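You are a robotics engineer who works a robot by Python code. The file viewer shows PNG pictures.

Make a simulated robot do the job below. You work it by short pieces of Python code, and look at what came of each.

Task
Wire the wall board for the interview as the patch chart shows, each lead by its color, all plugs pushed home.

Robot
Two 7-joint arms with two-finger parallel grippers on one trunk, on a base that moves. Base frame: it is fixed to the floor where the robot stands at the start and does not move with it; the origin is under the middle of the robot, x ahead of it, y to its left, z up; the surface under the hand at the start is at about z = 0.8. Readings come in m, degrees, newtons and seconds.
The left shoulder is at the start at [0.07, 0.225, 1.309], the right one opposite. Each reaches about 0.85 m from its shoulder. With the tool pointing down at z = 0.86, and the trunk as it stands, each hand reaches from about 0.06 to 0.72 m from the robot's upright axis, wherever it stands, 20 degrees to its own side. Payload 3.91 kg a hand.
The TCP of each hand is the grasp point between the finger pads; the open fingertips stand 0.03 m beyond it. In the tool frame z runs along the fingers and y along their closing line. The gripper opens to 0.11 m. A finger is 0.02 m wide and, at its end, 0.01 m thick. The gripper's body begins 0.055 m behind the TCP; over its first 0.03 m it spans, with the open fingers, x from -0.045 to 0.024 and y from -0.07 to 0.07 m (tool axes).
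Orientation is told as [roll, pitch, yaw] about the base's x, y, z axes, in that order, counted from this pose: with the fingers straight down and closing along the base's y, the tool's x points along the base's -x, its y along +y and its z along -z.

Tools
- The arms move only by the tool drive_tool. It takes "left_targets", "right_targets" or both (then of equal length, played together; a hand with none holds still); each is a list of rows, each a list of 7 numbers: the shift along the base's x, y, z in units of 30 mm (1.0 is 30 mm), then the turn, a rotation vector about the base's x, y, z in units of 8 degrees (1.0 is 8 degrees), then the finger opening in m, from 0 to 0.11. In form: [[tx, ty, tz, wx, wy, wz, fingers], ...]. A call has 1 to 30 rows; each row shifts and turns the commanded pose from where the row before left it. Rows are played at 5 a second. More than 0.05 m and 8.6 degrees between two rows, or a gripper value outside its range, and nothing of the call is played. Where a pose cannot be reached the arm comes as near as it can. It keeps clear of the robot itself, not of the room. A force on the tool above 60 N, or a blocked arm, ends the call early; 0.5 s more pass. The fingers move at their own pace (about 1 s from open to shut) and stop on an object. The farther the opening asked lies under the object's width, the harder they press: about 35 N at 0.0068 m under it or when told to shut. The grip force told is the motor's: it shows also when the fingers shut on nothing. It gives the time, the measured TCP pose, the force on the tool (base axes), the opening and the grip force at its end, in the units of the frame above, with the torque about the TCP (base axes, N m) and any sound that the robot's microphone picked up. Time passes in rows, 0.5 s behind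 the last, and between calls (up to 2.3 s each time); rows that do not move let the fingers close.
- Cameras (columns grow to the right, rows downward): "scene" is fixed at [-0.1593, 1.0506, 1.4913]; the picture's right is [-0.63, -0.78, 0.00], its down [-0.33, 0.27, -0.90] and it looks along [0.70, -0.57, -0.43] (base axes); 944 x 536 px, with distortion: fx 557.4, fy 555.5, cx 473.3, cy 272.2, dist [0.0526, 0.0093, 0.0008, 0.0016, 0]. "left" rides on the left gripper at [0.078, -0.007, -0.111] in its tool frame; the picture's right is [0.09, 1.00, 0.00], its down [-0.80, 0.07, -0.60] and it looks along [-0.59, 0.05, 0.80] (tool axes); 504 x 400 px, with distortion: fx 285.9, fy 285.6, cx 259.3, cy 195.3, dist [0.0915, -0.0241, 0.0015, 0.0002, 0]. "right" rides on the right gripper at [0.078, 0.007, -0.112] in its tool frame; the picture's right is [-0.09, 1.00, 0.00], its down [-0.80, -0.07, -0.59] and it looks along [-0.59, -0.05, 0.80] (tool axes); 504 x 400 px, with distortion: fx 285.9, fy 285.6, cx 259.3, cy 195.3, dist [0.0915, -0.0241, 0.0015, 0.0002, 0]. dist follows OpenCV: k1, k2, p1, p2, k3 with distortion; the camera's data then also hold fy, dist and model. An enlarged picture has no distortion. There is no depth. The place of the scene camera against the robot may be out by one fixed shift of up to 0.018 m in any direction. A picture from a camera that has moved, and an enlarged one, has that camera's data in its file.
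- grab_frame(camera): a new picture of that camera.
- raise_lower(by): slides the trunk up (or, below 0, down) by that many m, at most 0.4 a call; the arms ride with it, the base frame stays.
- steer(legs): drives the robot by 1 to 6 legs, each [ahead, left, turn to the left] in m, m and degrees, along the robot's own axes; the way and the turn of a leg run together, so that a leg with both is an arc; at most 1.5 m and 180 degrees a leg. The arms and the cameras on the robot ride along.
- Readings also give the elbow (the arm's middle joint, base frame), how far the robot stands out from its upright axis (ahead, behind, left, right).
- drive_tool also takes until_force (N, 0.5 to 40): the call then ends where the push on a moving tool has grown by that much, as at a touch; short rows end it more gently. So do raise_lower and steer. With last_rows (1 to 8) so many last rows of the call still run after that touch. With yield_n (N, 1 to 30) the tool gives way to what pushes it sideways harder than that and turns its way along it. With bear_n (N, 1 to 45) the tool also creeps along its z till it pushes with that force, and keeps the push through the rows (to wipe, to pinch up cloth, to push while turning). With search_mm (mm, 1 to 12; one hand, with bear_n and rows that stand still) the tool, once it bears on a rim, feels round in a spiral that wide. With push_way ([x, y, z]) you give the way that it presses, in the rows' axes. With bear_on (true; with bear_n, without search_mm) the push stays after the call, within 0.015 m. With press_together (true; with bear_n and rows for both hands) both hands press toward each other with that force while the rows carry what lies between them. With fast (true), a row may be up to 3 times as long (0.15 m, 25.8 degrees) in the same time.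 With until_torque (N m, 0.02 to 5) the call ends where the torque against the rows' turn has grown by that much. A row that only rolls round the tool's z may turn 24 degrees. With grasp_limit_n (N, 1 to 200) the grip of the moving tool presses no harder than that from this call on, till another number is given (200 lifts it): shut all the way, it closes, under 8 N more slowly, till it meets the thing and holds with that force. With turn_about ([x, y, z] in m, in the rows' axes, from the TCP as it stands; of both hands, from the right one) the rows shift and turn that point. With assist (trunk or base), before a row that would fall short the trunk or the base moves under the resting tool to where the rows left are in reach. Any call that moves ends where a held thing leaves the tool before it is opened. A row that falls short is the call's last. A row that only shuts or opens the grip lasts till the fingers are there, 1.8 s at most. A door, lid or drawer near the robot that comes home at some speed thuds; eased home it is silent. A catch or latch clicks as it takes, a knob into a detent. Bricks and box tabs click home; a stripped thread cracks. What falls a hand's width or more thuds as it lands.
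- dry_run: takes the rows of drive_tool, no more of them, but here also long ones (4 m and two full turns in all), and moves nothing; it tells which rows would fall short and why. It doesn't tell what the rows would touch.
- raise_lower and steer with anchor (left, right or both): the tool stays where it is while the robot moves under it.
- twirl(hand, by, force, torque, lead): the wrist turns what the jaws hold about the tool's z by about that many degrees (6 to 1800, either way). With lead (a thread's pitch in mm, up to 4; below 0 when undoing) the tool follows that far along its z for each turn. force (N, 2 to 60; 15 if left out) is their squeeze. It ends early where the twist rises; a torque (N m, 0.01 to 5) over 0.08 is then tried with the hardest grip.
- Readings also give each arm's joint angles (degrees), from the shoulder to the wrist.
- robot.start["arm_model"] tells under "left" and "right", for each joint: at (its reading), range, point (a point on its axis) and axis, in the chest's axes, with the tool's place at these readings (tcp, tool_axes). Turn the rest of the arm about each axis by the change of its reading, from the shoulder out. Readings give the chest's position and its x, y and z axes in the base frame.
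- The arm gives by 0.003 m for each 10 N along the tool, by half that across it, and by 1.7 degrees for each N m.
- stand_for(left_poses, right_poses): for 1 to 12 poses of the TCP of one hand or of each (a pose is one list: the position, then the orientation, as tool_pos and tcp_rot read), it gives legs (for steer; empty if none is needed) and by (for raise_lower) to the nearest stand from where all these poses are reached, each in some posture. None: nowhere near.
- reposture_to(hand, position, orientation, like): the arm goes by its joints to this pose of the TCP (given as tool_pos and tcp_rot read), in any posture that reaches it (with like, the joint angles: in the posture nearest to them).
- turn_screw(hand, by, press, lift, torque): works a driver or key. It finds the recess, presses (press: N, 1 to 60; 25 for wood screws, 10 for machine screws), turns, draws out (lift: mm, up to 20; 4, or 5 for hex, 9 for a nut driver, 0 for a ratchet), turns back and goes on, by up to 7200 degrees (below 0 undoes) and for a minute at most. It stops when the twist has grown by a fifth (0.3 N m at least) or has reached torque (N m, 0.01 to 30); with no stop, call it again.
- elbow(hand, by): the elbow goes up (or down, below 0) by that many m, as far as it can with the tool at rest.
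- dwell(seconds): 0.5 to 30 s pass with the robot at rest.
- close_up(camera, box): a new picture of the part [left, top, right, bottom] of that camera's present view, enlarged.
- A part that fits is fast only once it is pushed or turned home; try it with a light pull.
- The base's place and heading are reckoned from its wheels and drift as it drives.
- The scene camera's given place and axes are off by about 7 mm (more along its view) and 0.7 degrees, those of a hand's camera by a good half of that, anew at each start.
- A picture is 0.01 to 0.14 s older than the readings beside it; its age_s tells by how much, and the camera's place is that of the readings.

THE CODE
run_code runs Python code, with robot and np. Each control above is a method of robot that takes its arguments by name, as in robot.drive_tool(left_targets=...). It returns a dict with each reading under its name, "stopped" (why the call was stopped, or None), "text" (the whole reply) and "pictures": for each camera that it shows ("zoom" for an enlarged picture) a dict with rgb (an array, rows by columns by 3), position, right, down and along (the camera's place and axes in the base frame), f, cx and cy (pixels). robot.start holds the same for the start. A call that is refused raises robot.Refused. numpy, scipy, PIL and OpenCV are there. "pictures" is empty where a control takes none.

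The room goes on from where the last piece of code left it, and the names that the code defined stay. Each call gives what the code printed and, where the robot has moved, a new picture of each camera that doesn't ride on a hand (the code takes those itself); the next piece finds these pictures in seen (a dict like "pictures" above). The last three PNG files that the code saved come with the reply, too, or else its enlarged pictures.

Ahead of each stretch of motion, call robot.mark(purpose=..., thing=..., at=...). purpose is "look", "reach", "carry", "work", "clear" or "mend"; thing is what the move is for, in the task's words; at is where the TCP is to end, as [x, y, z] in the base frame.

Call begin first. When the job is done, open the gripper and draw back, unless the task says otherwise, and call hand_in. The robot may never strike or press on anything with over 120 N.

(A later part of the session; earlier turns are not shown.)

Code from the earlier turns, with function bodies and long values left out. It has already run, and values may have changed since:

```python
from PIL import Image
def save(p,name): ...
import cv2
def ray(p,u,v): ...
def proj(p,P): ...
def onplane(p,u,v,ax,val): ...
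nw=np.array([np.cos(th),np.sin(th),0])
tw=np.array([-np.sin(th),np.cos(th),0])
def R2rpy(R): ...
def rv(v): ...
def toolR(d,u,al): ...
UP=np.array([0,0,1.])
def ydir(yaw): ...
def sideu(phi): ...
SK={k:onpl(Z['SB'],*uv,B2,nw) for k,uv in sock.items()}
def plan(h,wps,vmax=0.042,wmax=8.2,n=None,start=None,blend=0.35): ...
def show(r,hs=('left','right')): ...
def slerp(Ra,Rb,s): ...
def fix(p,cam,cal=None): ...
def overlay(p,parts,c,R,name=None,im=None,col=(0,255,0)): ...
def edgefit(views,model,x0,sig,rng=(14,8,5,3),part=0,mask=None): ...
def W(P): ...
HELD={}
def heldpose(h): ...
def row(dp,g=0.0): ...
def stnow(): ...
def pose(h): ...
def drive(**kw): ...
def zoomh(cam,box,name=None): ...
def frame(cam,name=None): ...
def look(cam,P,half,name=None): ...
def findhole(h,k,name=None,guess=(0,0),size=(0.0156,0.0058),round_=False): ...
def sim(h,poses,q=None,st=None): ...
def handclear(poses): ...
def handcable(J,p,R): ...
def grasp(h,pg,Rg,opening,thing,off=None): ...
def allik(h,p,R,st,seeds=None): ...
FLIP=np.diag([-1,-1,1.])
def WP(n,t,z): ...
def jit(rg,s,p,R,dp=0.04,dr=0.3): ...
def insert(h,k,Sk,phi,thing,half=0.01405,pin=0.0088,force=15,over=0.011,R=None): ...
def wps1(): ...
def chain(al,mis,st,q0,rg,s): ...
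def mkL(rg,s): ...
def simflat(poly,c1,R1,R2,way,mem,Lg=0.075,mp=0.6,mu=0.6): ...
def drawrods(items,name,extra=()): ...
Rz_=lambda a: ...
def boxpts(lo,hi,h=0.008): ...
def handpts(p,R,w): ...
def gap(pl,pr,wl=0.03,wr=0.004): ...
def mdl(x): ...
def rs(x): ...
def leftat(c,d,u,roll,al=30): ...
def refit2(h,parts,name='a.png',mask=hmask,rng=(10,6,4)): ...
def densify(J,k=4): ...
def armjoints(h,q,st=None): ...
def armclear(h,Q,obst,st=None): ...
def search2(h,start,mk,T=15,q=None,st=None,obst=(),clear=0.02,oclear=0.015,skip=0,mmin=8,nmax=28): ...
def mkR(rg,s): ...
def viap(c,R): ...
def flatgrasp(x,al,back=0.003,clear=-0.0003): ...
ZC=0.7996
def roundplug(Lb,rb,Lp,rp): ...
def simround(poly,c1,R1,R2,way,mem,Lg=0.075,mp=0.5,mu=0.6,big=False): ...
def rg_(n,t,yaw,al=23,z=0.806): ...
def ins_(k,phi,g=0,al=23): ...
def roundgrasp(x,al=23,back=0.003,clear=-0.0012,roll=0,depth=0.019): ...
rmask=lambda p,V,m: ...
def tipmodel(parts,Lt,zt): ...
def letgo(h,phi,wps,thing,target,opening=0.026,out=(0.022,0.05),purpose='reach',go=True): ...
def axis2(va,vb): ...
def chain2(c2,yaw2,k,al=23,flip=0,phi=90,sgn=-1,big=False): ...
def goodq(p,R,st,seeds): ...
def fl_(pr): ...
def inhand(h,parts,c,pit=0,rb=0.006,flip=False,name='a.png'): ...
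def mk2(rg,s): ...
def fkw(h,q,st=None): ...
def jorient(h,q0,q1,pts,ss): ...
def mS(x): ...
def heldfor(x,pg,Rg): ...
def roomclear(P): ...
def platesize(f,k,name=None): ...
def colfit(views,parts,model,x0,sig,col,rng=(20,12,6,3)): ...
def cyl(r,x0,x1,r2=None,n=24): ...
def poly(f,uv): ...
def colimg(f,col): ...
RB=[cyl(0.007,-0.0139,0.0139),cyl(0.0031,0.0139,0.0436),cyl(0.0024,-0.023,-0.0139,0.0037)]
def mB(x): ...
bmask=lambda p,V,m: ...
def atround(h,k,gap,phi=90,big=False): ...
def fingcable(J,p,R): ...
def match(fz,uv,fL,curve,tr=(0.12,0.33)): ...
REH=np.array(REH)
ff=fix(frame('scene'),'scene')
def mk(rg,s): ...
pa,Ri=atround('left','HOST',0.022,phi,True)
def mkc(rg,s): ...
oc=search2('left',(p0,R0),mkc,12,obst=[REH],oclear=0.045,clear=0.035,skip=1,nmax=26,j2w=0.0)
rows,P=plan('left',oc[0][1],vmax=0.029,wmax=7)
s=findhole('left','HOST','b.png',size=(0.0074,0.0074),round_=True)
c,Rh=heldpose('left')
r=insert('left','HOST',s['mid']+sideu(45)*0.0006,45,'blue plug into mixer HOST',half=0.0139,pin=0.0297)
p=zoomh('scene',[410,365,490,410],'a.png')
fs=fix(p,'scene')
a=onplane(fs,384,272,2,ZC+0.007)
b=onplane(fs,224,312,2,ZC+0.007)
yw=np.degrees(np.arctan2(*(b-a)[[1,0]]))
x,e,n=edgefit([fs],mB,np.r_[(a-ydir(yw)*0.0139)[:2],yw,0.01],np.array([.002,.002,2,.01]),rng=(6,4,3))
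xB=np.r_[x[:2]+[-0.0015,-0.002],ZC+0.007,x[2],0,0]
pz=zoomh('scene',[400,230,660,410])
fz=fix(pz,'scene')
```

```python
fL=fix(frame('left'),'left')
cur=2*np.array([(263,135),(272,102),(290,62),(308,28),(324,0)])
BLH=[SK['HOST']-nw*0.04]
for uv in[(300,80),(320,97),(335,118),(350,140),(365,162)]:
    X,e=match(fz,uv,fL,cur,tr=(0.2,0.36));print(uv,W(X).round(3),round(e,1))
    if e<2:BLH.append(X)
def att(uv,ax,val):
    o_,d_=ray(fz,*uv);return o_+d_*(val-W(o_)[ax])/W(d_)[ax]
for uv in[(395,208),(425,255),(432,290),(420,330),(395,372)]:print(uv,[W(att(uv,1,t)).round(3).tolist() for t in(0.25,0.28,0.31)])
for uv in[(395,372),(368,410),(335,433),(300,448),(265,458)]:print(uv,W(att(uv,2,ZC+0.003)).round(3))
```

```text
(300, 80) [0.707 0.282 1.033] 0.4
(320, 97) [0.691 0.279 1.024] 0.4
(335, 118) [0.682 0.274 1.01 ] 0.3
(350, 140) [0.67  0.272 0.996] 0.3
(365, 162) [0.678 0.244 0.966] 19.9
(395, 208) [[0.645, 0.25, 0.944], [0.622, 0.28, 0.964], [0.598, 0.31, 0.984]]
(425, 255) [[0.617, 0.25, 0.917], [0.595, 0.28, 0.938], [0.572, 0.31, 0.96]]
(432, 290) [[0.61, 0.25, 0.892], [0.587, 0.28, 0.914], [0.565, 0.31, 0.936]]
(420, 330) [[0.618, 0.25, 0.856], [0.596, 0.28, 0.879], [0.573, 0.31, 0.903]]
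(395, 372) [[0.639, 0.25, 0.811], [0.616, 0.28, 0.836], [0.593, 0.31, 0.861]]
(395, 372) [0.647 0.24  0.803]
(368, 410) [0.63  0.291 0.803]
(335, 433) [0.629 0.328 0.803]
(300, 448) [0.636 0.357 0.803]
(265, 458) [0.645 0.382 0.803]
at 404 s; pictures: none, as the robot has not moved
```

```python
BLH=np.array(BLH+[att((395,208),1,0.26),att((425,255),1,0.255),att((432,290),1,0.25),att((420,330),1,0.255),att((395,372),1,0.267),att((368,410),2,ZC+0.009),att((335,433),2,ZC+0.003),att((265,458),2,ZC+0.006)]);print(W(BLH).round(3))
tp,tR=pose('left');u=sideu(45);st0=(tp-nw*0.022+u*0.05,tR);d=ydir(xB[3])
RES={}
for al in(20,23):
    pg,Rg=roundgrasp(xB,al,back=0.0025,clear=0.0003);Rg=Rg@FLIP;pre=pg+UP*0.04+d*0.012
    def mk(rg,s):
        a=jit(rg,s,WP(0.665,0.385,1.03),slerp(tR,Rg,0.35),0.02,0.25);b=jit(rg,s,pre+UP*0.05+tw*0.02,slerp(tR,Rg,0.8),0.012,0.15)
        return [(*a,0.03),(*b,0.03),(pre,Rg,0.03)]
    o=search2('left',st0,mk,12,obst=[BLH[1:-3],REH],oclear=0.03,clear=0.033,nmax=26,j2w=0.0);RES[al]=o
    rows,P=plan('left',[(*st0,0.03)]+o[0][1]+[(pg,Rg,0.03)]);Q,e,m=sim('left',P)
    for q,mm,(p,R) in zip(Q,m,P):print(np.degrees(q).round().astype(int),int(mm),W(p).round(3),min(handcable(REH,p,R)),min(handcable(BLH[1:],p,R)),armclear('left',[q],[REH]),armclear('left',[q],[BLH])[0],min(v[0] for v in handclear([(p,R)]).values()))
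    H0=HELD['left'];HELD['left']=heldfor(xB,pg,Rg)
    for phi in(30,45,60):
        ph,Rh=atround('left','HOSTMIC',-0.0297,phi,True);print('  ',phi,handclear([(ph,Rh)]),allik('left',ph,Rh,stnow())[:2],W(Rh@np.array([0.108,0,-0.098])+ph).round(3))
    HELD['left']=H0
```

```text
[[0.712 0.283 1.035]
 [0.707 0.282 1.033]
 [0.691 0.279 1.024]
 [0.682 0.274 1.01 ]
 [0.67  0.272 0.996]
 [0.637 0.26  0.951]
 [0.613 0.255 0.921]
 [0.61  0.25  0.892]
 [0.615 0.255 0.86 ]
 [0.626 0.267 0.825]
 [0.625 0.298 0.809]
 [0.629 0.328 0.803]
 [0.643 0.385 0.806]]
137 tried; score n err margin room cable q
1.4 21 0.0002 19.0 0.059 0.032 [  90.   78. -128.   86.  -51.  -17.   -4.] j2max 113.0
-1.2 20 0.0002 11.3 0.057 0.032 [  96.   77. -136.   86.  -49.  -16.   -3.] j2max 99.0
-3.2 19 0.0003 9.2 0.057 0.032 [  97.   77. -138.   86.  -49.  -16.   -2.] j2max 97.0
[ 120   95 -128   83  -52   39  111] 19 [0.716 0.312 1.065] 0.066 0.093 (0.113, 0.074) 0.122 0.052
[ 121   99 -122   82  -62   37  101] 21 [0.699 0.338 1.084] 0.095 0.128 (0.143, 0.098) 0.157 0.061
[ 121  101 -120   84  -63   33   94] 20 [0.693 0.348 1.078] 0.094 0.131 (0.146, 0.107) 0.161 0.076
[ 120  104 -119   86  -63   28   86] 20 [0.686 0.357 1.071] 0.096 0.132 (0.149, 0.117) 0.164 0.087
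[ 119  107 -117   89  -62   24   79] 21 [0.68  0.366 1.065] 0.098 0.132 (0.152, 0.127) 0.167 0.099
[ 118  110 -116   91  -60   21   72] 23 [0.673 0.375 1.059] 0.099 0.132 (0.156, 0.138) 0.171 0.112
[ 116  112 -115   93  -58   18   64] 25 [0.668 0.384 1.051] 0.103 0.13 (0.157, 0.149) 0.173 0.119
[ 115  113 -115   94  -56   17   56] 27 [0.663 0.392 1.043] 0.102 0.129 (0.158, 0.157) 0.175 0.125
[ 113  113 -115   93  -55   16   48] 29 [0.66  0.399 1.033] 0.103 0.13 (0.159, 0.162) 0.175 0.124
[ 111  112 -116   92  -54   16   41] 29 [0.658 0.404 1.023] 0.109 0.133 (0.159, 0.161) 0.173 0.12
[ 109  109 -116   90  -54   16   34] 29 [0.657 0.408 1.012] 0.116 0.136 (0.158, 0.158) 0.169 0.114
[ 107  106 -116   88  -55   16   27] 28 [0.658 0.411 1.001] 0.124 0.137 (0.156, 0.151) 0.164 0.107
[ 105  102 -117   85  -56   16   21] 27 [0.659 0.413 0.99 ] 0.133 0.138 (0.153, 0.145) 0.157 0.101
[ 103   99 -117   83  -57   15   14] 27 [0.66  0.416 0.979] 0.141 0.137 (0.15, 0.137) 0.15 0.096
[ 101   96 -118   81  -57   14    8] 26 [0.661 0.419 0.968] 0.143 0.134 (0.146, 0.13) 0.143 0.092
[ 100   93 -119   80  -58   12    3] 26 [0.661 0.421 0.956] 0.143 0.127 (0.14, 0.122) 0.133 0.09
[  99   91 -120   80  -57    9   -1] 26 [0.661 0.421 0.942] 0.137 0.111 (0.13, 0.113) 0.12 0.085
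[  97   88 -122   81  -56    3   -4] 25 [0.66  0.419 0.927] 0.125 0.094 (0.116, 0.102) 0.104 0.073
[  95   86 -124   83  -54   -3   -5] 23 [0.657 0.415 0.909] 0.102 0.078 (0.096, 0.091) 0.085 0.063
[  93   83 -126   85  -52  -10   -5] 21 [0.654 0.411 0.891] 0.07 0.059 (0.069, 0.082) 0.067 0.059
[  90   78 -128   85  -50  -16   -4] 18 [0.65  0.405 0.868] 0.034 0.039 (0.042, 0.078) 0.046 0.061
[  86   75 -130   84  -46  -17   -2] 17 [0.647 0.398 0.843] 0.02 0.029 (0.032, 0.08) 0.035 0.065
[  84   73 -130   83  -44  -17    0] 16 [0.646 0.394 0.831] 0.02 0.025 (0.028, 0.082) 0.031 0.066
   30 {'counter': (0.437, 0), 'boxes': (0.033, 0), 'rail': (0.308, 0), 'wall': (0.012, 0)} [(30, [5, 117, -7, 92, -50, 45, -50]), (29, [5, 117, -8, 92, -49, 46, -49])] [0.795 0.345 1.348]
   45 {'counter': (0.411, 0), 'boxes': (0.037, 0), 'rail': (0.283, 0), 'wall': (0.012, 0)} [(37, [12, 109, -14, 88, -47, 54, -49]), (35, [12, 108, -13, 87, -48, 53, -50])] [0.795 0.377 1.323]
   60 {'counter': (0.386, 0), 'boxes': (0.031, 0), 'rail': (0.256, 0), 'wall': (0.012, 0)} [(13, [74, 90, -60, 77, -71, 53, -64]), (12, [-2, 90, 16, 76, -72, 52, -64])] [0.795 0.401 1.292]
137 tried; score n err margin room cable q
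-10.7 20 0.0002 12.1 0.061 0.019 [  95.   77. -135.   88.  -49.  -20.   -1.] j2max 99.0
-10.9 20 0.0003 13.4 0.059 0.019 [  94.   77. -133.   88.  -50.  -20.   -2.] j2max 101.0
-10.9 20 0.0004 11.8 0.048 0.019 [  95.   77. -135.   88.  -49.  -20.   -1.] j2max 100.0
[ 120   95 -128   83  -52   39  111] 19 [0.716 0.312 1.065] 0.066 0.092 (0.113, 0.074) 0.122 0.052
[ 121   97 -123   81  -63   39  101] 21 [0.7   0.336 1.083] 0.094 0.126 (0.142, 0.096) 0.155 0.06
[ 120   97 -122   80  -64   38   92] 19 [0.693 0.342 1.074] 0.092 0.126 (0.144, 0.101) 0.155 0.073
[ 119   97 -122   80  -65   36   83] 18 [0.688 0.347 1.065] 0.092 0.124 (0.144, 0.106) 0.154 0.08
[ 117   97 -121   80  -66   34   75] 17 [0.682 0.352 1.057] 0.09 0.121 (0.144, 0.111) 0.154 0.088
[ 116   98 -121   81  -67   32   67] 17 [0.676 0.358 1.048] 0.088 0.118 (0.144, 0.116) 0.153 0.091
[ 115   98 -120   82  -67   29   60] 17 [0.67  0.363 1.039] 0.09 0.116 (0.144, 0.121) 0.152 0.096
[ 114   99 -120   83  -67   27   52] 17 [0.665 0.368 1.028] 0.088 0.114 (0.144, 0.125) 0.15 0.097
[ 113   98 -120   83  -67   24   45] 17 [0.66  0.373 1.017] 0.087 0.113 (0.141, 0.125) 0.146 0.096
[ 112   98 -120   83  -66   21   39] 17 [0.656 0.379 1.005] 0.091 0.112 (0.137, 0.123) 0.142 0.095
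[ 110   97 -121   83  -66   18   33] 17 [0.652 0.384 0.992] 0.098 0.113 (0.132, 0.119) 0.135 0.094
[ 109   95 -122   84  -66   14   28] 18 [0.648 0.389 0.978] 0.106 0.113 (0.125, 0.114) 0.127 0.093
[ 107   93 -123   84  -65   10   24] 18 [0.646 0.395 0.964] 0.11 0.113 (0.117, 0.109) 0.118 0.092
[ 106   91 -124   84  -64    6   20] 20 [0.643 0.4   0.95 ] 0.109 0.105 (0.109, 0.105) 0.108 0.093
[ 104   89 -126   85  -62    2   16] 21 [0.641 0.404 0.936] 0.108 0.093 (0.101, 0.1) 0.097 0.088
[ 102   87 -128   86  -60   -2   12] 19 [0.641 0.406 0.923] 0.101 0.082 (0.092, 0.095) 0.086 0.081
[ 101   85 -129   86  -58   -7    9] 17 [0.642 0.407 0.91 ] 0.088 0.07 (0.079, 0.09) 0.075 0.072
[  99   83 -131   87  -56  -11    6] 15 [0.644 0.407 0.897] 0.066 0.057 (0.063, 0.084) 0.064 0.066
[  97   80 -133   87  -53  -15    2] 14 [0.647 0.405 0.885] 0.046 0.046 (0.046, 0.08) 0.053 0.064
[  94   77 -135   87  -49  -20    0] 11 [0.649 0.403 0.868] 0.019 0.033 (0.031, 0.079) 0.039 0.064
[  90   73 -136   86  -45  -20    2] 10 [0.646 0.396 0.843] 0.01 0.024 (0.022, 0.083) 0.029 0.067
[  88   71 -137   84  -43  -19    3] 10 [0.645 0.393 0.831] 0.012 0.019 (0.018, 0.085) 0.025 0.068
   30 {'counter': (0.435, 0), 'boxes': (0.037, 0), 'rail': (0.307, 0), 'wall': (0.021, 0)} [(32, [11, 114, -10, 95, -51, 41, -49]), (31, [11, 115, -11, 95, -49, 42, -49])] [0.786 0.347 1.351]
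   45 {'counter': (0.41, 0), 'boxes': (0.04, 0), 'rail': (0.283, 0), 'wall': (0.021, 0)} [(37, [20, 109, -22, 91, -42, 51, -45]), (7, [88, 91, -68, 84, -77, 36, -64])] [0.786 0.379 1.326]
   60 {'counter': (0.385, 0), 'boxes': (0.035, 0), 'rail': (0.257, 0), 'wall': (0.021, 0)} [(28, [61, 96, -54, 84, -55, 54, -53]), (11, [-20, 85, 39, 80, -73, 46, -63])] [0.786 0.404 1.293]
at 404 s; pictures: none, as the robot has not moved
```

```python
pz=zoomh('scene',[390,80,470,125],'a.png');fz=fix(pz,'scene')
AL=21.5
pg,Rg=roundgrasp(xB,AL,back=0.003,clear=0.0003);Rg=Rg@FLIP;pre=pg+UP*0.04+d*0.012
def mk(rg,s):
    a=jit(rg,s,WP(0.665,0.385,1.03),slerp(tR,Rg,0.35),0.015,0.2);b=jit(rg,s,pre+UP*0.05+tw*0.02,slerp(tR,Rg,0.8),0.01,0.12)
    return [(*a,0.03),(*b,0.03),(pre,Rg,0.03)]
o=search2('left',st0,mk,15,obst=[BLH[1:-3],REH],oclear=0.024,clear=0.04,nmax=26,j2w=0.0)
rows,P=plan('left',[(*st0,0.03)]+o[0][1]+[(pg,Rg,0.03)]);Q,e,m=sim('left',P);print(np.degrees(Q[::3]).round())
H0=HELD['left'];HELD['left']=heldfor(xB,pg,Rg)
for phi in(25,35,45):
    pa,Ri=atround('left','HOSTMIC',0.022,phi,True);ph,_=atround('left','HOSTMIC',-0.0297,phi,True)
    def mkc(rg,s):
        a=jit(rg,s,pg+UP*0.06+tw*0.015,slerp(Rg,Ri,0.1),0.005,0.06);b=jit(rg,s,WP(0.63,0.37,1.07),slerp(Rg,Ri,0.6),0.012,0.2);c=jit(rg,s,pa-nw*0.022+tw*0.015-UP*0.005,slerp(Rg,Ri,0.96),0.003,0.04)
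        return [(*a,0),(*b,0),(*c,0),(pa,Ri,0)]
    oc=search2('left',(pg,Rg),mkc,6,q=Q[-1],obst=[REH],oclear=0.02,clear=0.035,skip=1,nmax=26,j2w=0.0)
    rows,P=plan('left',oc[0][1]+[(ph,Ri,0)],start=(pg,Rg));Q2,e,m=sim('left',P,q=Q[-1]);print(phi,e,np.degrees(Q2[-1]).round(),m[-4:].round(),handclear(P[-1:]),armclear('left',Q2[-1:],[REH]))
HELD['left']=H0
```

```text
158 tried; score n err margin room cable q
-0.4 20 0.0002 11.8 0.062 0.025 [  95.   77. -135.   87.  -49.  -18.   -2.] j2max 97.0
-0.6 20 0.0004 11.5 0.061 0.025 [  96.   77. -135.   87.  -49.  -18.   -2.] j2max 99.0
-2.1 20 0.0004 10.6 0.054 0.025 [  96.   77. -136.   87.  -49.  -18.   -2.] j2max 98.0
[[ 120.   95. -128.   83.  -52.   39.  111.]
 [ 118.   97. -122.   77.  -67.   41.   79.]
 [ 113.   96. -121.   73.  -71.   38.   51.]
 [ 110.   92. -122.   74.  -72.   27.   34.]
 [ 107.   89. -124.   79.  -69.   11.   24.]
 [ 103.   86. -128.   85.  -63.   -6.   16.]
 [  98.   80. -133.   87.  -53.  -16.    3.]
 [  88.   71. -137.   84.  -43.  -17.    2.]]
81 tried; score n err margin room cable q
-18.0 13 0.0002 0.0 0.069 0.042 [ 47.  99. -24. 101. -82.  25. -60.] j2max 111.0
-18.3 13 0.0003 0.0 0.066 0.043 [ 52.  97. -27. 100. -84.  24. -61.] j2max 103.0
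-18.4 13 0.0003 0.0 0.069 0.048 [ 52.  97. -27. 100. -84.  24. -61.] j2max 110.0
25 0.0003296788712697592 [  2. 106.  10.  92. -70.  32. -59.] [ 0.  0. 10. 14.] {'counter': (0.444, 0), 'boxes': (0.034, 0), 'rail': (0.315, 0), 'wall': (0.017, 0)} (0.163, 0.058)
84 tried; score n err margin room cable q
-17.6 14 0.0001 0.0 0.067 0.053 [ 68.  99. -46.  98. -79.  33. -61.] j2max 104.0
-17.7 13 0.0003 0.0 0.069 0.046 [ 78.  98. -54.  97. -81.  31. -62.] j2max 113.0
-17.8 13 0.0002 0.0 0.069 0.042 [ 80.  98. -56.  97. -82.  31. -62.] j2max 108.0
35 0.003734150257892616 [118.  87. -93.  84. -84.  27. -66.] [0. 3. 0. 0.] {'counter': (0.428, 0), 'boxes': (0.038, 0), 'rail': (0.3, 0), 'wall': (0.017, 0)} (0.173, 0.055)
90 tried; score n err margin room cable q
-15.1 13 0.0004 0.0 0.069 0.062 [ 79. 101. -60.  95. -73.  41. -60.] j2max 106.0
-15.7 14 0.0003 0.0 0.069 0.047 [ 80. 101. -62.  95. -74.  41. -60.] j2max 102.0
-16.5 13 0.0004 0.0 0.069 0.055 [ 94.  99. -73.  94. -77.  39. -62.] j2max 102.0
45 0.00041026396022543813 [ 80.  89. -58.  81. -80.  36. -66.] [0. 9. 6. 4.] {'counter': (0.411, 0), 'boxes': (0.039, 0), 'rail': (0.283, 0), 'wall': (0.017, 0)} (0.182, 0.055)
at 404 s; pictures: a.png
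```

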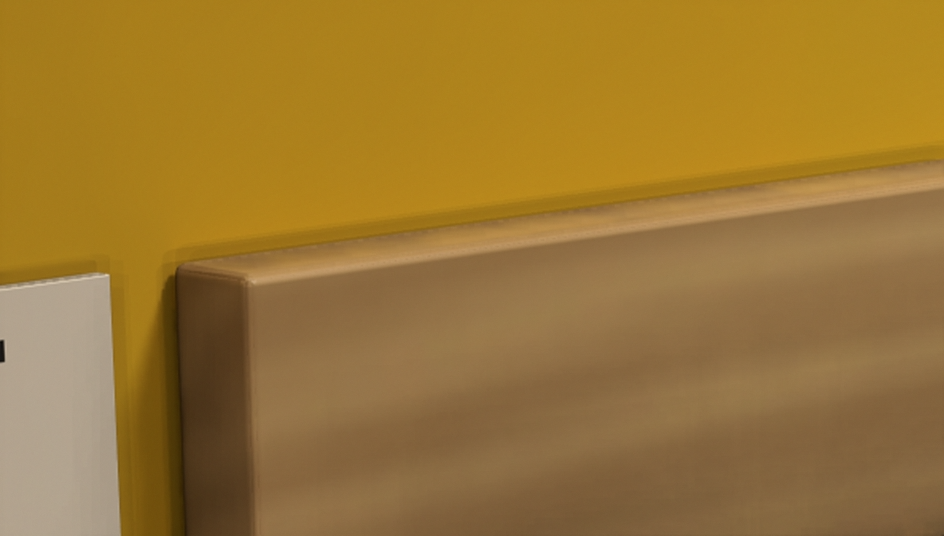

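```python
print('board corner',W(att((251,283),0,0.807)))
r=letgo('left',45,o[0][1],('blue plug in mixer HOST','second blue plug'),pre,opening=0.03)
print('target',pre,R2rpy(Rg))
fl=fix(look('left',xB[:3]+d*0.008,65),'left');frame('left','b.png')
x,e,n=edgefit([colimg(fl,'blue')],mB,np.r_[xB[:2],xB[3],0.01],np.array([.004,.004,5,.01]),rng=(30,16,8,5,3));print(x,e,n);overlay(fl,*mB(x),'a.png')
```

```text
board corner [0.807  0.3419 1.329 ]
21 0.0001 12.0 every row is in reach {}
stopped: None t 409.6
left [0.58, 0.5019, 0.8715] [0.0, 21.1, -105.6] F [-0.1, 0.2, -0.1] M [-0.03, -0.03, -0.04] w 0.0303 0.1 q [83.3, 80.6, -119.4, 88.1, -52.0, -21.1, -5.0] el [0.3241, 0.4597, 1.2906]
  >> left joints allow a turn about the tool's z of: [170.0, -180.0]
target [0.5776 0.5023 0.8713] [   0.       21.5    -105.3457]
[ 0.5773  0.5025 75.224   0.0099] 0.5201668159046064 34
at 410 s; pictures: scene, b.png, a.png
```

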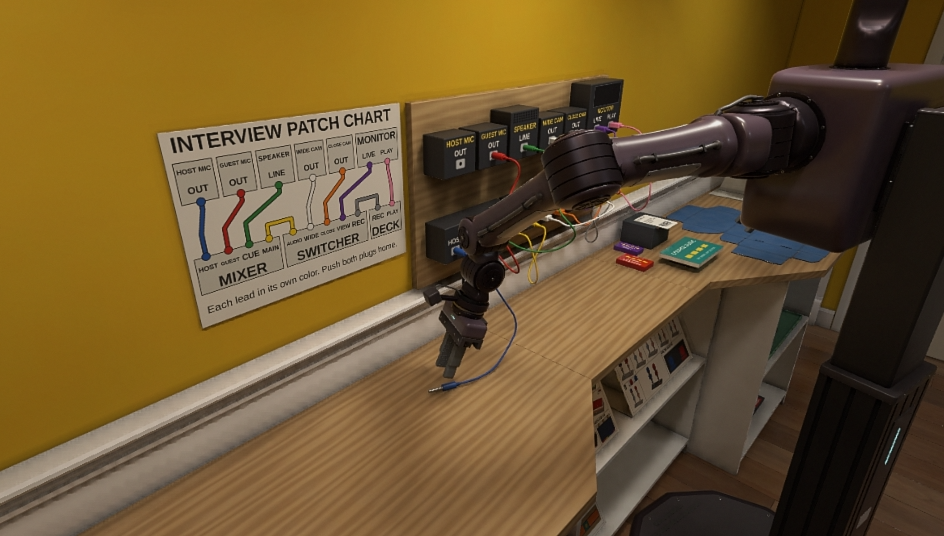

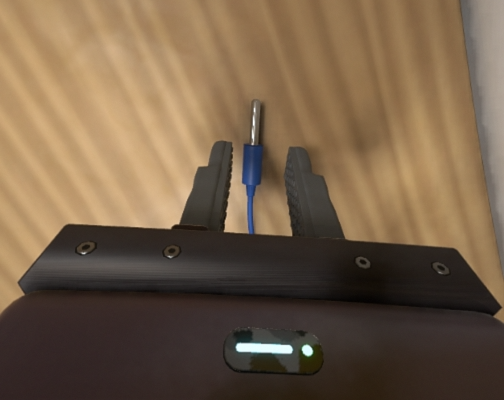

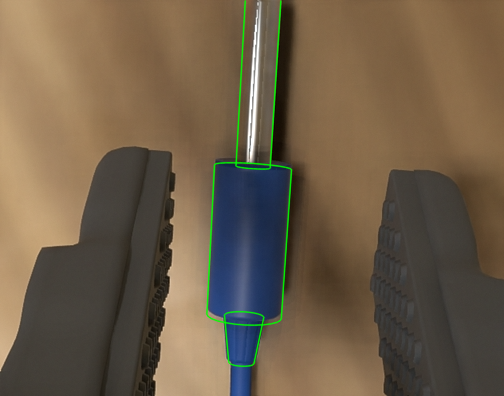

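```python
xB=np.r_[x[0],x[1],ZC+0.007,x[2],0,0];xB[:3]+=d*0.0007
pg,Rg=roundgrasp(xB,AL,back=0.003,clear=0.0003);Rg=Rg@FLIP
r=grasp('left',pg,Rg,0.03,'second blue plug')
fl,fs=inhand('left',RB,xB[:3],0,0.007,flip=True)
p0,R0=pose('left');RES={}
for phi in(45,55):
    pa,Ri=atround('left','HOSTMIC',0.022,phi,True);ph,_=atround('left','HOSTMIC',-0.0297,phi,True)
    def mkc(rg,s):
        a=jit(rg,s,p0+UP*0.06+tw*0.02,slerp(R0,Ri,0.1),0.005,0.06);b=jit(rg,s,WP(0.625,0.36,1.08),slerp(R0,Ri,0.6),0.012,0.25);c=jit(rg,s,pa-nw*0.024+tw*0.012-UP*0.005,slerp(R0,Ri,0.96),0.003,0.04)
        return [(*a,0),(*b,0),(*c,0),(pa,Ri,0)]
    oc=search2('left',(p0,R0),mkc,12,obst=[REH],oclear=0.025,clear=0.04,skip=1,nmax=26,j2w=0.0);RES[phi]=oc
    rows,P=plan('left',oc[0][1],vmax=0.035);rows2=rows+[row(nw*0.026)]*2;Q2,e,m=sim('left',P+[(pa+nw*0.026,Ri),(ph,Ri)]);print(phi,e,handclear([(ph,Ri)]))
    for q,mm in zip(Q2,m):print('   ',np.degrees(q).round().astype(int),int(mm),armclear('left',[q],[REH]))
    print(robot.dry_run(left_targets=rows2)['text'])
```

```text
stopped: None t 411.5
left [0.5738, 0.4914, 0.8323] [0.0, 21.0, -104.5] F [-1.5, -1.1, 3.7] M [-0.03, 0.03, -0.04] w 0.0127 35.0 q [77.3, 75.7, -120.8, 84.8, -46.2, -20.7, -1.3] el [0.3476, 0.449, 1.2793]
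  >> left joints allow a turn about the tool's z of: [170.0, -180.0]
target [0.5742 0.4908 0.8313] [   0.      21.5   -104.776] est [0.5743 0.491  0.8314]
in hand [-0.0009 -0.0001] 0.77 28 low finger 0.0004
alpha 21.06348740531162 [ 0.002  -0.0001  0.0274]
167 tried; score n err margin room cable q
-3.7 14 0.0003 11.5 0.067 0.059 [ 76. 101. -59.  96. -72.  42. -60.] j2max 127.0
-5.4 14 0.0001 10.4 0.067 0.051 [ 80. 101. -61.  95. -74.  41. -60.] j2max 125.0
-6.9 14 0.0001 9.3 0.067 0.059 [ 83. 100. -64.  95. -75.  40. -61.] j2max 125.0
45 0.00022058988070630371 {'counter': (0.411, 0), 'boxes': (0.038, 0), 'rail': (0.283, 0), 'wall': (0.015, 0)}
    [  79   79 -121   87  -45  -21   -5] 26 (0.039, 0.09)
    [  83   89 -119   93  -42  -21  -14] 27 (0.06, 0.105)
    [  85   98 -117  100  -38  -20  -23] 29 (0.08, 0.123)
    [  86  106 -115  106  -33  -18  -31] 31 (0.088, 0.138)
    [  87  113 -114  110  -29  -13  -38] 33 (0.098, 0.153)
    [  87  119 -112  114  -25   -8  -44] 28 (0.11, 0.166)
    [  88  123 -110  116  -22    0  -48] 23 (0.124, 0.178)
    [  88  126 -106  117  -24    8  -50] 20 (0.138, 0.183)
    [  88  126 -100  116  -29   15  -51] 20 (0.152, 0.176)
    [ 87 124 -93 115 -36  23 -51] 22 (0.167, 0.166)
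    [ 85 120 -84 111 -44  30 -51] 26 (0.177, 0.151)
    [ 82 115 -75 107 -55  37 -53] 29 (0.191, 0.133)
    [ 78 108 -64 100 -67  43 -58] 16 (0.201, 0.117)
    [ 76 103 -59  96 -72  43 -60] 11 (0.195, 0.103)
    [ 76 101 -59  96 -72  42 -60] 11 (0.189, 0.095)
    [ 75  95 -56  89 -76  39 -63] 8 (0.184, 0.073)
    [ 75  89 -53  82 -81  36 -66] 3 (0.182, 0.054)
every row is in reach
155 tried; score n err margin room cable q
-1.2 14 0.0002 16.9 0.067 0.064 [ 84. 103. -70.  94. -65.  50. -57.] j2max 124.0
-1.4 14 0.0002 18.0 0.067 0.065 [ 85. 103. -72.  94. -66.  50. -58.] j2max 127.0
-1.5 14 0.0002 13.8 0.067 0.055 [ 86. 103. -72.  93. -66.  50. -58.] j2max 125.0
55 0.00014945583510847122 {'counter': (0.394, 0), 'boxes': (0.033, 0), 'rail': (0.265, 0), 'wall': (0.015, 0)}
    [  79   79 -120   87  -45  -20   -5] 26 (0.04, 0.09)
    [  83   89 -119   93  -43  -19  -14] 27 (0.065, 0.107)
    [  86   99 -117   99  -40  -16  -22] 30 (0.087, 0.126)
    [  87  106 -114  104  -38  -11  -30] 32 (0.096, 0.141)
    [  88  112 -112  107  -36   -4  -36] 34 (0.108, 0.155)
    [  89  117 -110  109  -35    3  -40] 29 (0.122, 0.168)
    [  90  121 -108  110  -35   12  -44] 25 (0.137, 0.18)
    [  91  124 -105  110  -35   20  -47] 23 (0.151, 0.188)
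    [  91  124 -100  110  -39   28  -49] 23 (0.163, 0.181)
    [ 90 122 -95 108 -43  34 -50] 25 (0.176, 0.171)
    [ 89 118 -88 106 -50  40 -51] 28 (0.183, 0.157)
    [ 86 114 -80 102 -57  45 -54] 26 (0.193, 0.14)
    [ 83 108 -71  97 -67  49 -58] 17 (0.207, 0.123)
    [ 83 104 -70  94 -67  50 -58] 17 (0.201, 0.106)
    [ 83 103 -70  94 -65  50 -57] 18 (0.196, 0.097)
    [ 82  97 -68  88 -68  49 -60] 16 (0.191, 0.075)
    [ 81  91 -66  80 -72  47 -63] 12 (0.189, 0.056)
every row is in reach
at 412 s; pictures: scene, a.png, b.png
```

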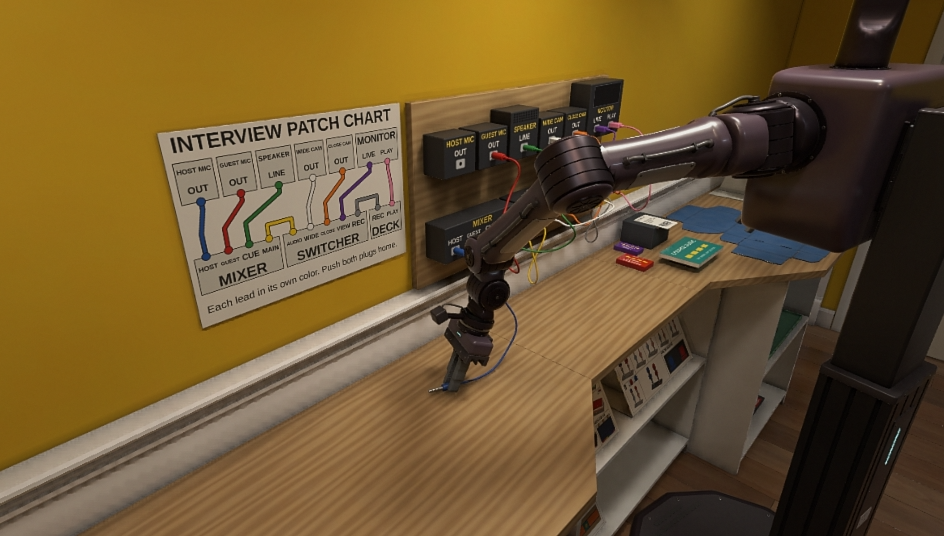

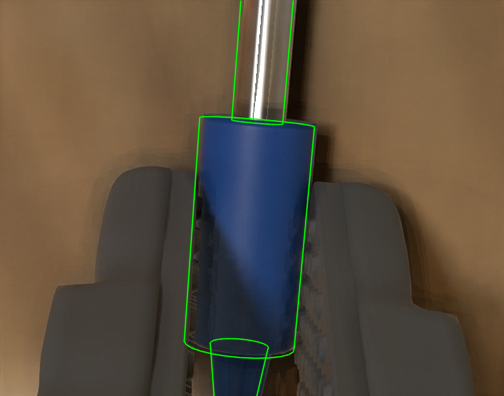

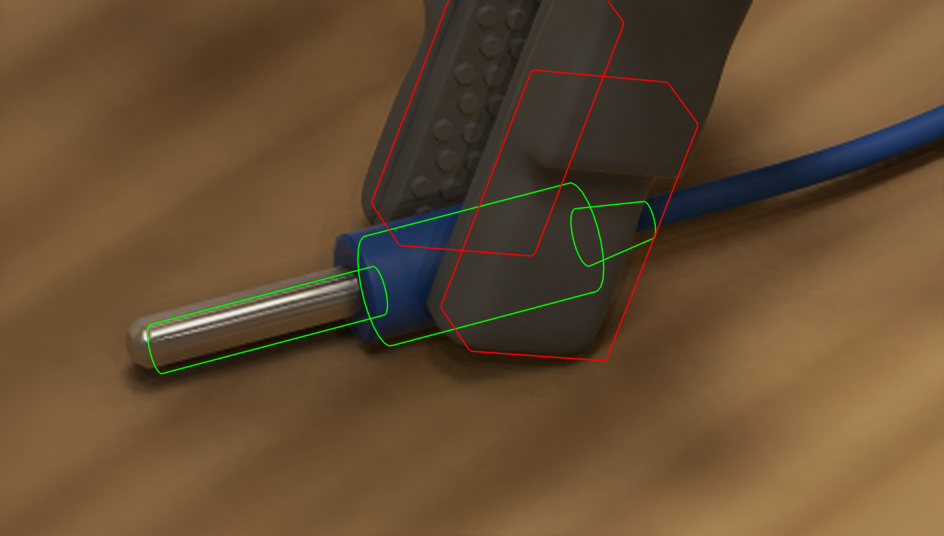

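```python
phi=55;pa,Ri=atround('left','HOSTMIC',0.022,phi,True);rows,P=plan('left',RES[55][0][1],vmax=0.035)
robot.mark(purpose='carry',thing='blue plug to host mic OUT',at=[float(a) for a in pa])
r=drive(left_targets=rows);show(r,('left',));print('target',pa,R2rpy(Ri))
refit2('left',RB,mask=bmask)
s=findhole('left','HOSTMIC','b.png',size=(0.0077,0.0077),round_=True)
try: platesize(s['f'],'HOSTMIC')
except Exception as e: print(e)
c,Rh=heldpose('left');print(W(c-s['mid']),W(Rh[:,0]),W(c-SK['HOSTMIC']))
pz=look('scene',(c+SK['HOSTMIC'])/2,28);fz=fix(pz,'scene');im=overlay(fz,RB,c,Rh);u,v=proj(fz,SK['HOSTMIC']);cv2.circle(im,(int(u),int(v)),3,(255,0,0));Image.fromarray(im).save('c.png')
```

```text
stopped: None t 415.0
left [0.6202, 0.393, 1.2293] [56.8, 11.9, -153.2] F [-0.5, -0.2, -0.7] M [0.03, -0.03, 0.0] w 0.0127 34.6 q [84.2, 104.2, -70.4, 94.7, -65.5, 50.2, -57.0] el [0.2057, 0.4666, 1.3211]
  >> left joints allow a turn about the tool's z of: [190.0, -230.0]
target [0.6204 0.3918 1.229 ] [  56.8385   11.8965 -153.3623]
in hand [ 0.0002  0.0001  0.0003 -0.0021] 0.52 28 [ 0.0022 -0.      0.0277]
kept [ 0.0023 -0.      0.0275]
hole t,z mm -6.7 -3.6 score 0.99
plate 258.96 186.83 mid -5.7 -2.96 cam [-0.0441  0.1382  0.087 ]
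[-0.065   0.0076  0.0035] [1.     0.003  0.0012] [-0.065   0.0009 -0.0001]
at 415 s; pictures: scene, a.png, b.png, c.png
```

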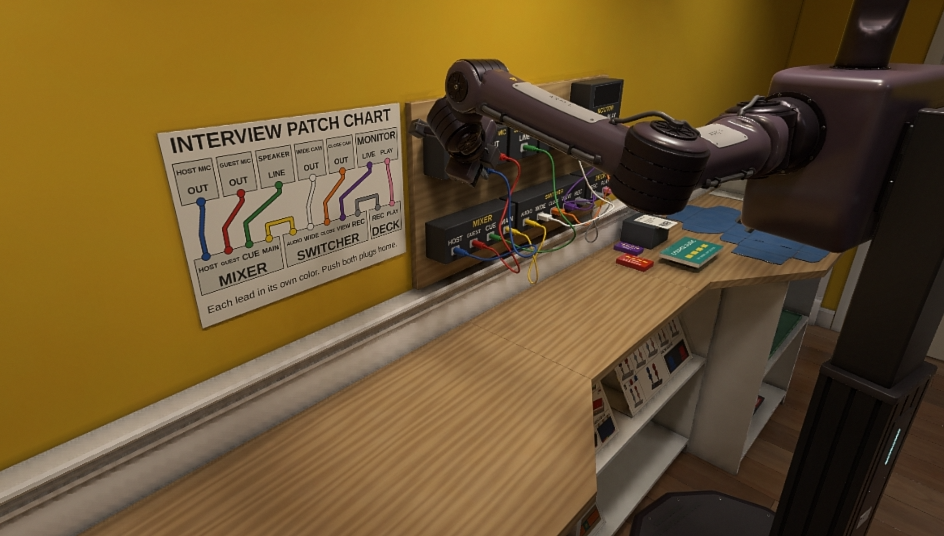

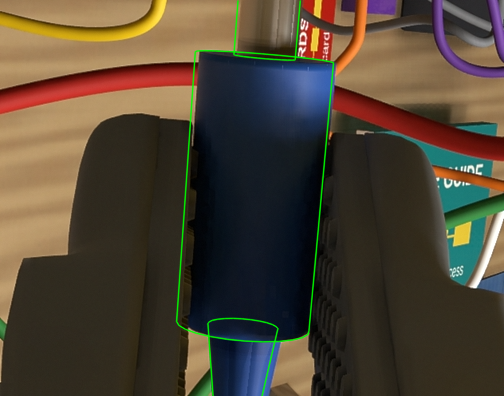

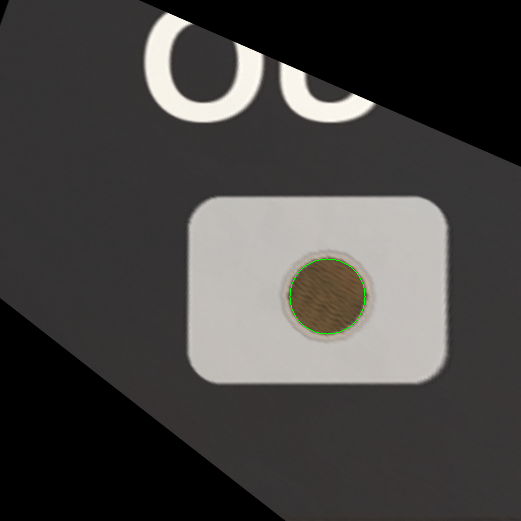

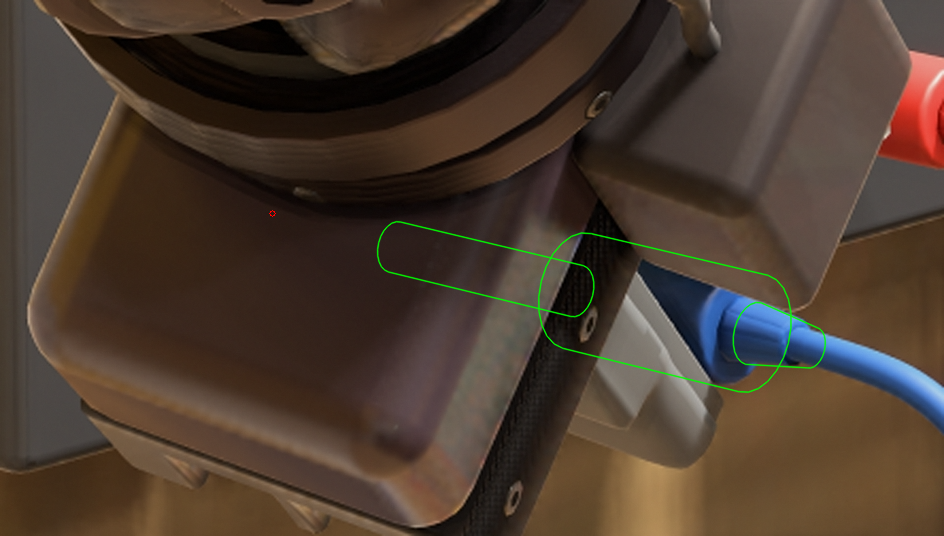

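```python
Sk=SK['HOSTMIC']-tw*0.0011-UP*0.0001-nw*0.0014
r=insert('left','HOSTMIC',Sk,55,'blue plug into host mic OUT',half=0.0139,pin=0.0297)
look('left',SK['HOSTMIC']-nw*0.015,60,'b.png');pz=zoomh('scene',[400,110,680,300],'c.png');frame('left','a.png')
```

```text
stopped: stopped in row 22 (left hand): the force on the tool changed by as much as was asked; the commanded pose now lies on the row's line, as far along as the tool got t 420.0
left [0.6699, 0.4001, 1.2292] [56.7, 11.3, -153.8] F [-6.8, -0.8, 0.6] M [0.01, -0.02, -0.04] w 0.0127 34.9 q [81.6, 91.8, -65.2, 80.7, -73.4, 47.2, -63.4] el [0.271, 0.467, 1.3178]
  >> left joints allow a turn about the tool's z of: [110.0, -230.0] | heard: snap | stopped in row 22 (left hand): the force on the tool changed by as much as was asked; the commanded pose now lies on the row's line, as far along as the tool got
rel [-0.0137  0.0007 -0.0001] home at -0.0139 F [-6.8408  0.2889  0.6   ]
at 420 s; pictures: scene, b.png, c.png, a.png
```

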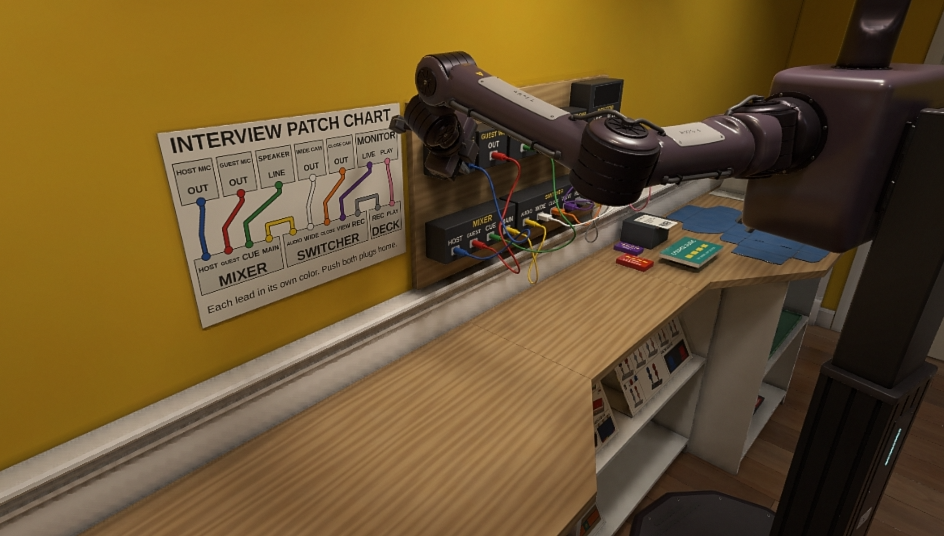

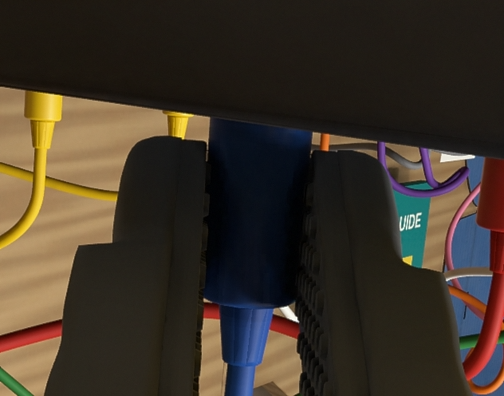

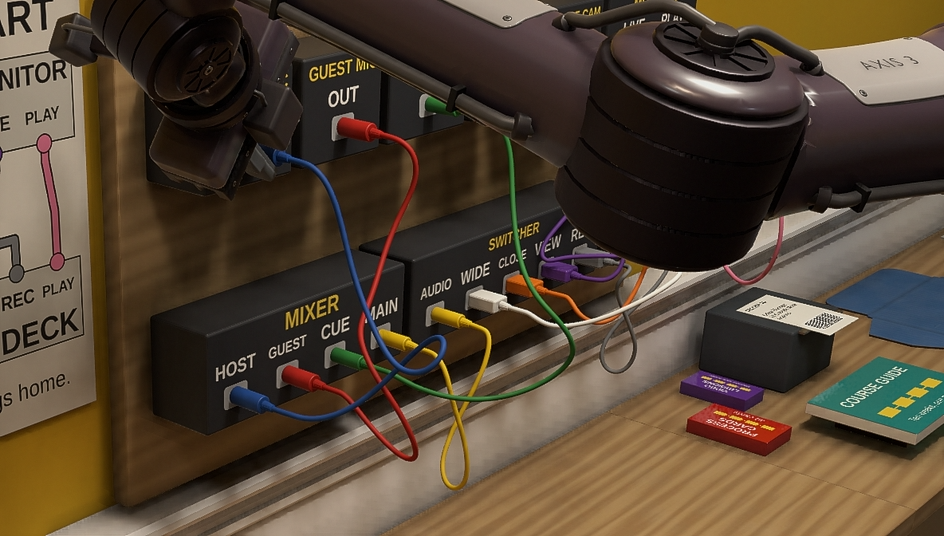

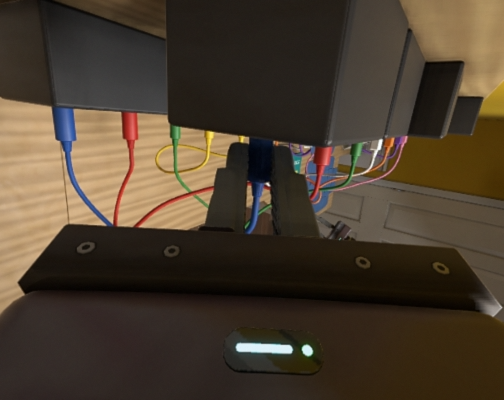

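```python
tp,tR=pose('left');u=sideu(55);st0=(tp-nw*0.022+u*0.05,tR)
BL2=np.array([WP(*a) for a in[(0.71,0.268,1.215),(0.66,0.275,1.19),(0.63,0.29,1.12),(0.60,0.29,1.09),(0.56,0.29,1.10),(0.60,0.31,1.07),(0.66,0.29,1.03),(0.71,0.283,1.035)]])
camS=ff['position'];S18=np.array([SK[k]-nw*0.015 for k in SK])
def hidden(q,p,R):
    J=armjoints('left',q);A=np.vstack([densify(J[1:7],6),[p-R[:,2]*a for a in(0.03,0.08,0.14)],[p+R@np.array([0.09,0,-0.12])]])
    D=S18-camS;D/=np.linalg.norm(D,axis=1)[:,None];X=A-camS;return np.linalg.norm(X[None]-(D@X.T)[...,None]*D[:,None],axis=2).min()
out=[]
for n_,t_,z_ in[(0.46,0.36,1.0),(0.44,0.33,1.02),(0.42,0.36,0.98),(0.45,0.30,0.98),(0.48,0.36,0.95),(0.40,0.30,1.05)]:
  for fr in(0,0.4,0.8):
    Re=slerp(tR,toolR(nw,UP,20)@FLIP,fr);pe=WP(n_,t_,z_)
    wps=[(WP(0.60,0.385,1.22),slerp(tR,Re,0.2),0.05),(WP((0.6+n_)/2-0.02,0.39,(1.22+z_)/2+0.02),slerp(tR,Re,0.6),0.07),(pe,Re,0.08)]
    rows,P=plan('left',[(*st0,0.03)]+wps);Q,e,m=sim('left',P)
    out.append((wps,));print(len(out)-1,(n_,t_,z_),fr,len(rows),round(e,4),int(m.min()),np.degrees(Q[-1]).round(),'hid',round(hidden(Q[-1],pe,Re),3),'cab',min(min(handcable(BL2[1:],p,R).min(),fingcable(BL2[1:],p,R)) for p,R in P[1:]),min(v[0] for v in handclear(P[1:]).values()))
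```

```text
0 (0.46, 0.36, 1.0) 0 13 0.0024 0 [  80.  127. -114.   99.  -46.   57.  -89.] hid 0.064 cab 0.07 0.043
1 (0.46, 0.36, 1.0) 0.4 13 0.0026 0 [  75.  134. -105.  114.  -45.   34.  -88.] hid 0.036 cab 0.07 0.043
2 (0.46, 0.36, 1.0) 0.8 13 0.0029 0 [  71.  138. -100.  128.  -43.    8.  -87.] hid 0.016 cab 0.069 0.043
3 (0.44, 0.33, 1.02) 0 13 0.0024 0 [  81.  134. -112.  108.  -49.   54.  -89.] hid 0.064 cab 0.07 0.043
4 (0.44, 0.33, 1.02) 0.4 13 0.0026 0 [  76.  141. -103.  122.  -48.   31.  -87.] hid 0.03 cab 0.07 0.043
5 (0.44, 0.33, 1.02) 0.8 13 0.0029 0 [ 72. 145. -98. 136. -47.   7. -86.] hid 0.022 cab 0.069 0.043
6 (0.42, 0.36, 0.98) 0 13 0.0021 0 [  80.  130. -120.   99.  -45.   58.  -95.] hid 0.088 cab 0.07 0.047
7 (0.42, 0.36, 0.98) 0.4 13 0.0025 0 [  76.  139. -111.  115.  -44.   33.  -95.] hid 0.069 cab 0.068 0.047
8 (0.42, 0.36, 0.98) 0.8 13 0.003 0 [  73.  144. -108.  129.  -41.    7.  -95.] hid 0.053 cab 0.067 0.047
9 (0.45, 0.3, 0.98) 0 13 0.0021 0 [  85.  131. -121.  110.  -42.   48.  -87.] hid 0.093 cab 0.068 0.047
10 (0.45, 0.3, 0.98) 0.4 13 0.0025 0 [  78.  137. -112.  124.  -41.   24.  -86.] hid 0.06 cab 0.067 0.047
11 (0.45, 0.3, 0.98) 0.8 13 0.0029 0 [  73.  138. -107.  136.  -39.   -2.  -85.] hid 0.04 cab 0.048 0.047
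12 (0.48, 0.36, 0.95) 0 13 0.0022 0 [  86.  119. -126.   92.  -37.   57.  -87.] hid 0.077 cab 0.064 0.046
13 (0.48, 0.36, 0.95) 0.4 13 0.0025 0 [  77.  126. -114.  108.  -36.   31.  -88.] hid 0.059 cab 0.064 0.046
14 (0.48, 0.36, 0.95) 0.8 13 0.003 0 [  70.  128. -108.  122.  -34.    4.  -87.] hid 0.045 cab 0.066 0.046
15 (0.4, 0.3, 1.05) 0 13 0.0023 0 [  80.  146. -108.  119.  -55.   53.  -91.] hid 0.058 cab 0.07 0.045
16 (0.4, 0.3, 1.05) 0.4 13 0.0224 0 [ 23. 147. -99. 134.   9.  38. -71.] hid 0.041 cab 0.069 0.045
17 (0.4, 0.3, 1.05) 0.8 13 0.0442 0 [ 86. 147. -90. 142. -71.  11. -83.] hid 0.02 cab 0.068 0.045
at 420 s; pictures: none, as the robot has not moved
```

```python
best=None
for dphi in(0,8,15):
  for dy in(0,-8,8):
    Re=rv(-nw*np.radians(dphi))@rv(UP*np.radians(dy))@tR;pe=WP(0.45,0.31,0.99);s0=(tp-nw*0.025+u*0.033,tR)
    wps=[(WP(0.60,0.36,1.215),slerp(tR,Re,0.6),0.05),(WP(0.50,0.365,1.12),Re,0.07),(pe,Re,0.08)]
    rows,P=plan('left',[(*s0,0.03)]+wps);Q,e,m=sim('left',P);hd=hidden(Q[-1],pe,Re);cb=min(min(handcable(BL2[1:],p,R).min(),fingcable(BL2[1:],p,R)) for p,R in P[1:]);rc=min(v[0] for v in handclear(P).values())
    print(dphi,dy,len(rows),round(e,4),int(m.min()),np.degrees(Q[-1]).round(),round(hd,3),cb,rc)
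    sc=m.min()-e*5000-0.05*(dphi+abs(dy))
    if cb>0.035 and rc>0.015 and(best is None or sc>best[0]):best=(sc,wps,pe)
letgo('left',55,best[1],('blue plug in host mic OUT','wall board'),best[2],opening=0.03,out=(0.025,0.033),purpose='clear',go=False)
```

```text
0 0 12 0.0002 2 [  91.  134. -119.  108.  -52.   48.  -91.] 0.084 0.052 0.027
0 -8 12 0.0002 0 [  86.  127. -117.  104.  -54.   52.  -97.] 0.068 0.052 0.027
0 8 12 0.0002 4 [  93.  140. -120.  111.  -48.   43.  -85.] 0.101 0.052 0.027
8 0 12 0.0002 2 [  92.  130. -123.  103.  -51.   56.  -91.] 0.1 0.052 0.027
8 -8 12 0.0002 0 [  89.  124. -123.   99.  -55.   61.  -99.] 0.08 0.052 0.027
8 8 12 0.0002 4 [  94.  137. -124.  107.  -47.   52.  -84.] 0.116 0.052 0.027
15 0 12 0.0002 3 [  93.  128. -128.   98.  -49.   64.  -90.] 0.107 0.052 0.027
15 -8 12 0.0002 1 [  92.  120. -128.   94.  -56.   69. -101.] 0.084 0.052 0.027
15 8 12 0.0003 4 [  95.  135. -127.  102.  -45.   59.  -82.] 0.126 0.052 0.027
12 0.0002 5.0 every row is in reach {}
at 420 s; pictures: scene
```

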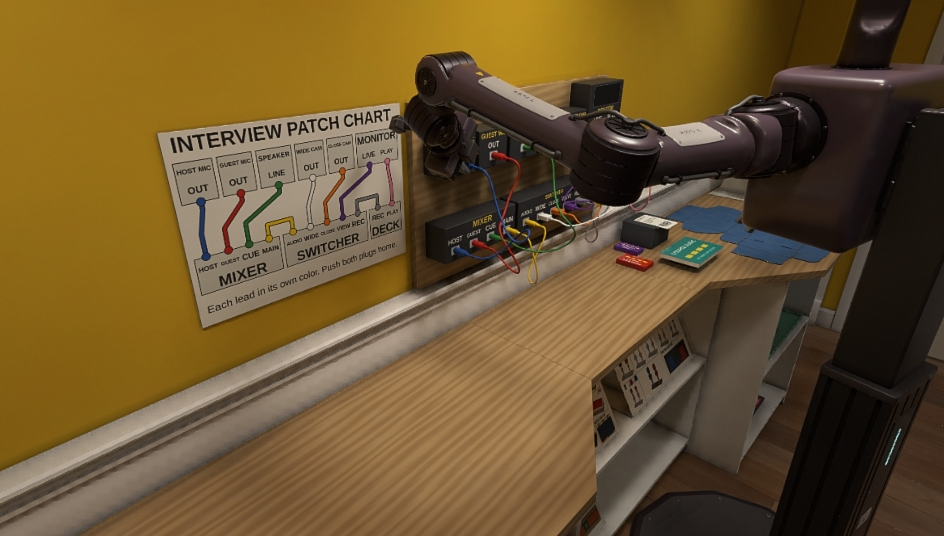

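```python
r=letgo('left',55,best[1],('blue plug in host mic OUT','wall board'),best[2],opening=0.03,out=(0.025,0.033),purpose='clear')
zoomh('scene',[440,95,650,200],'a.png');zoomh('scene',[435,190,565,290],'b.png');zoomh('scene',[530,160,650,245],'c.png')
```

```text
12 0.0002 5.0 every row is in reach {}
stopped: None t 424.1
left [0.395, 0.3757, 0.9904] [64.5, 8.4, -144.2] F [-0.6, 0.2, 0.4] M [-0.02, 0.01, 0.03] w 0.0825 0.0 q [93.1, 138.7, -123.8, 107.5, -45.9, 52.3, -84.1] el [0.0431, 0.3918, 1.286]
  >> left joints allow a turn about the tool's z of: [130.0, -270.0]
at 424 s; pictures: scene, a.png, b.png, c.png
```

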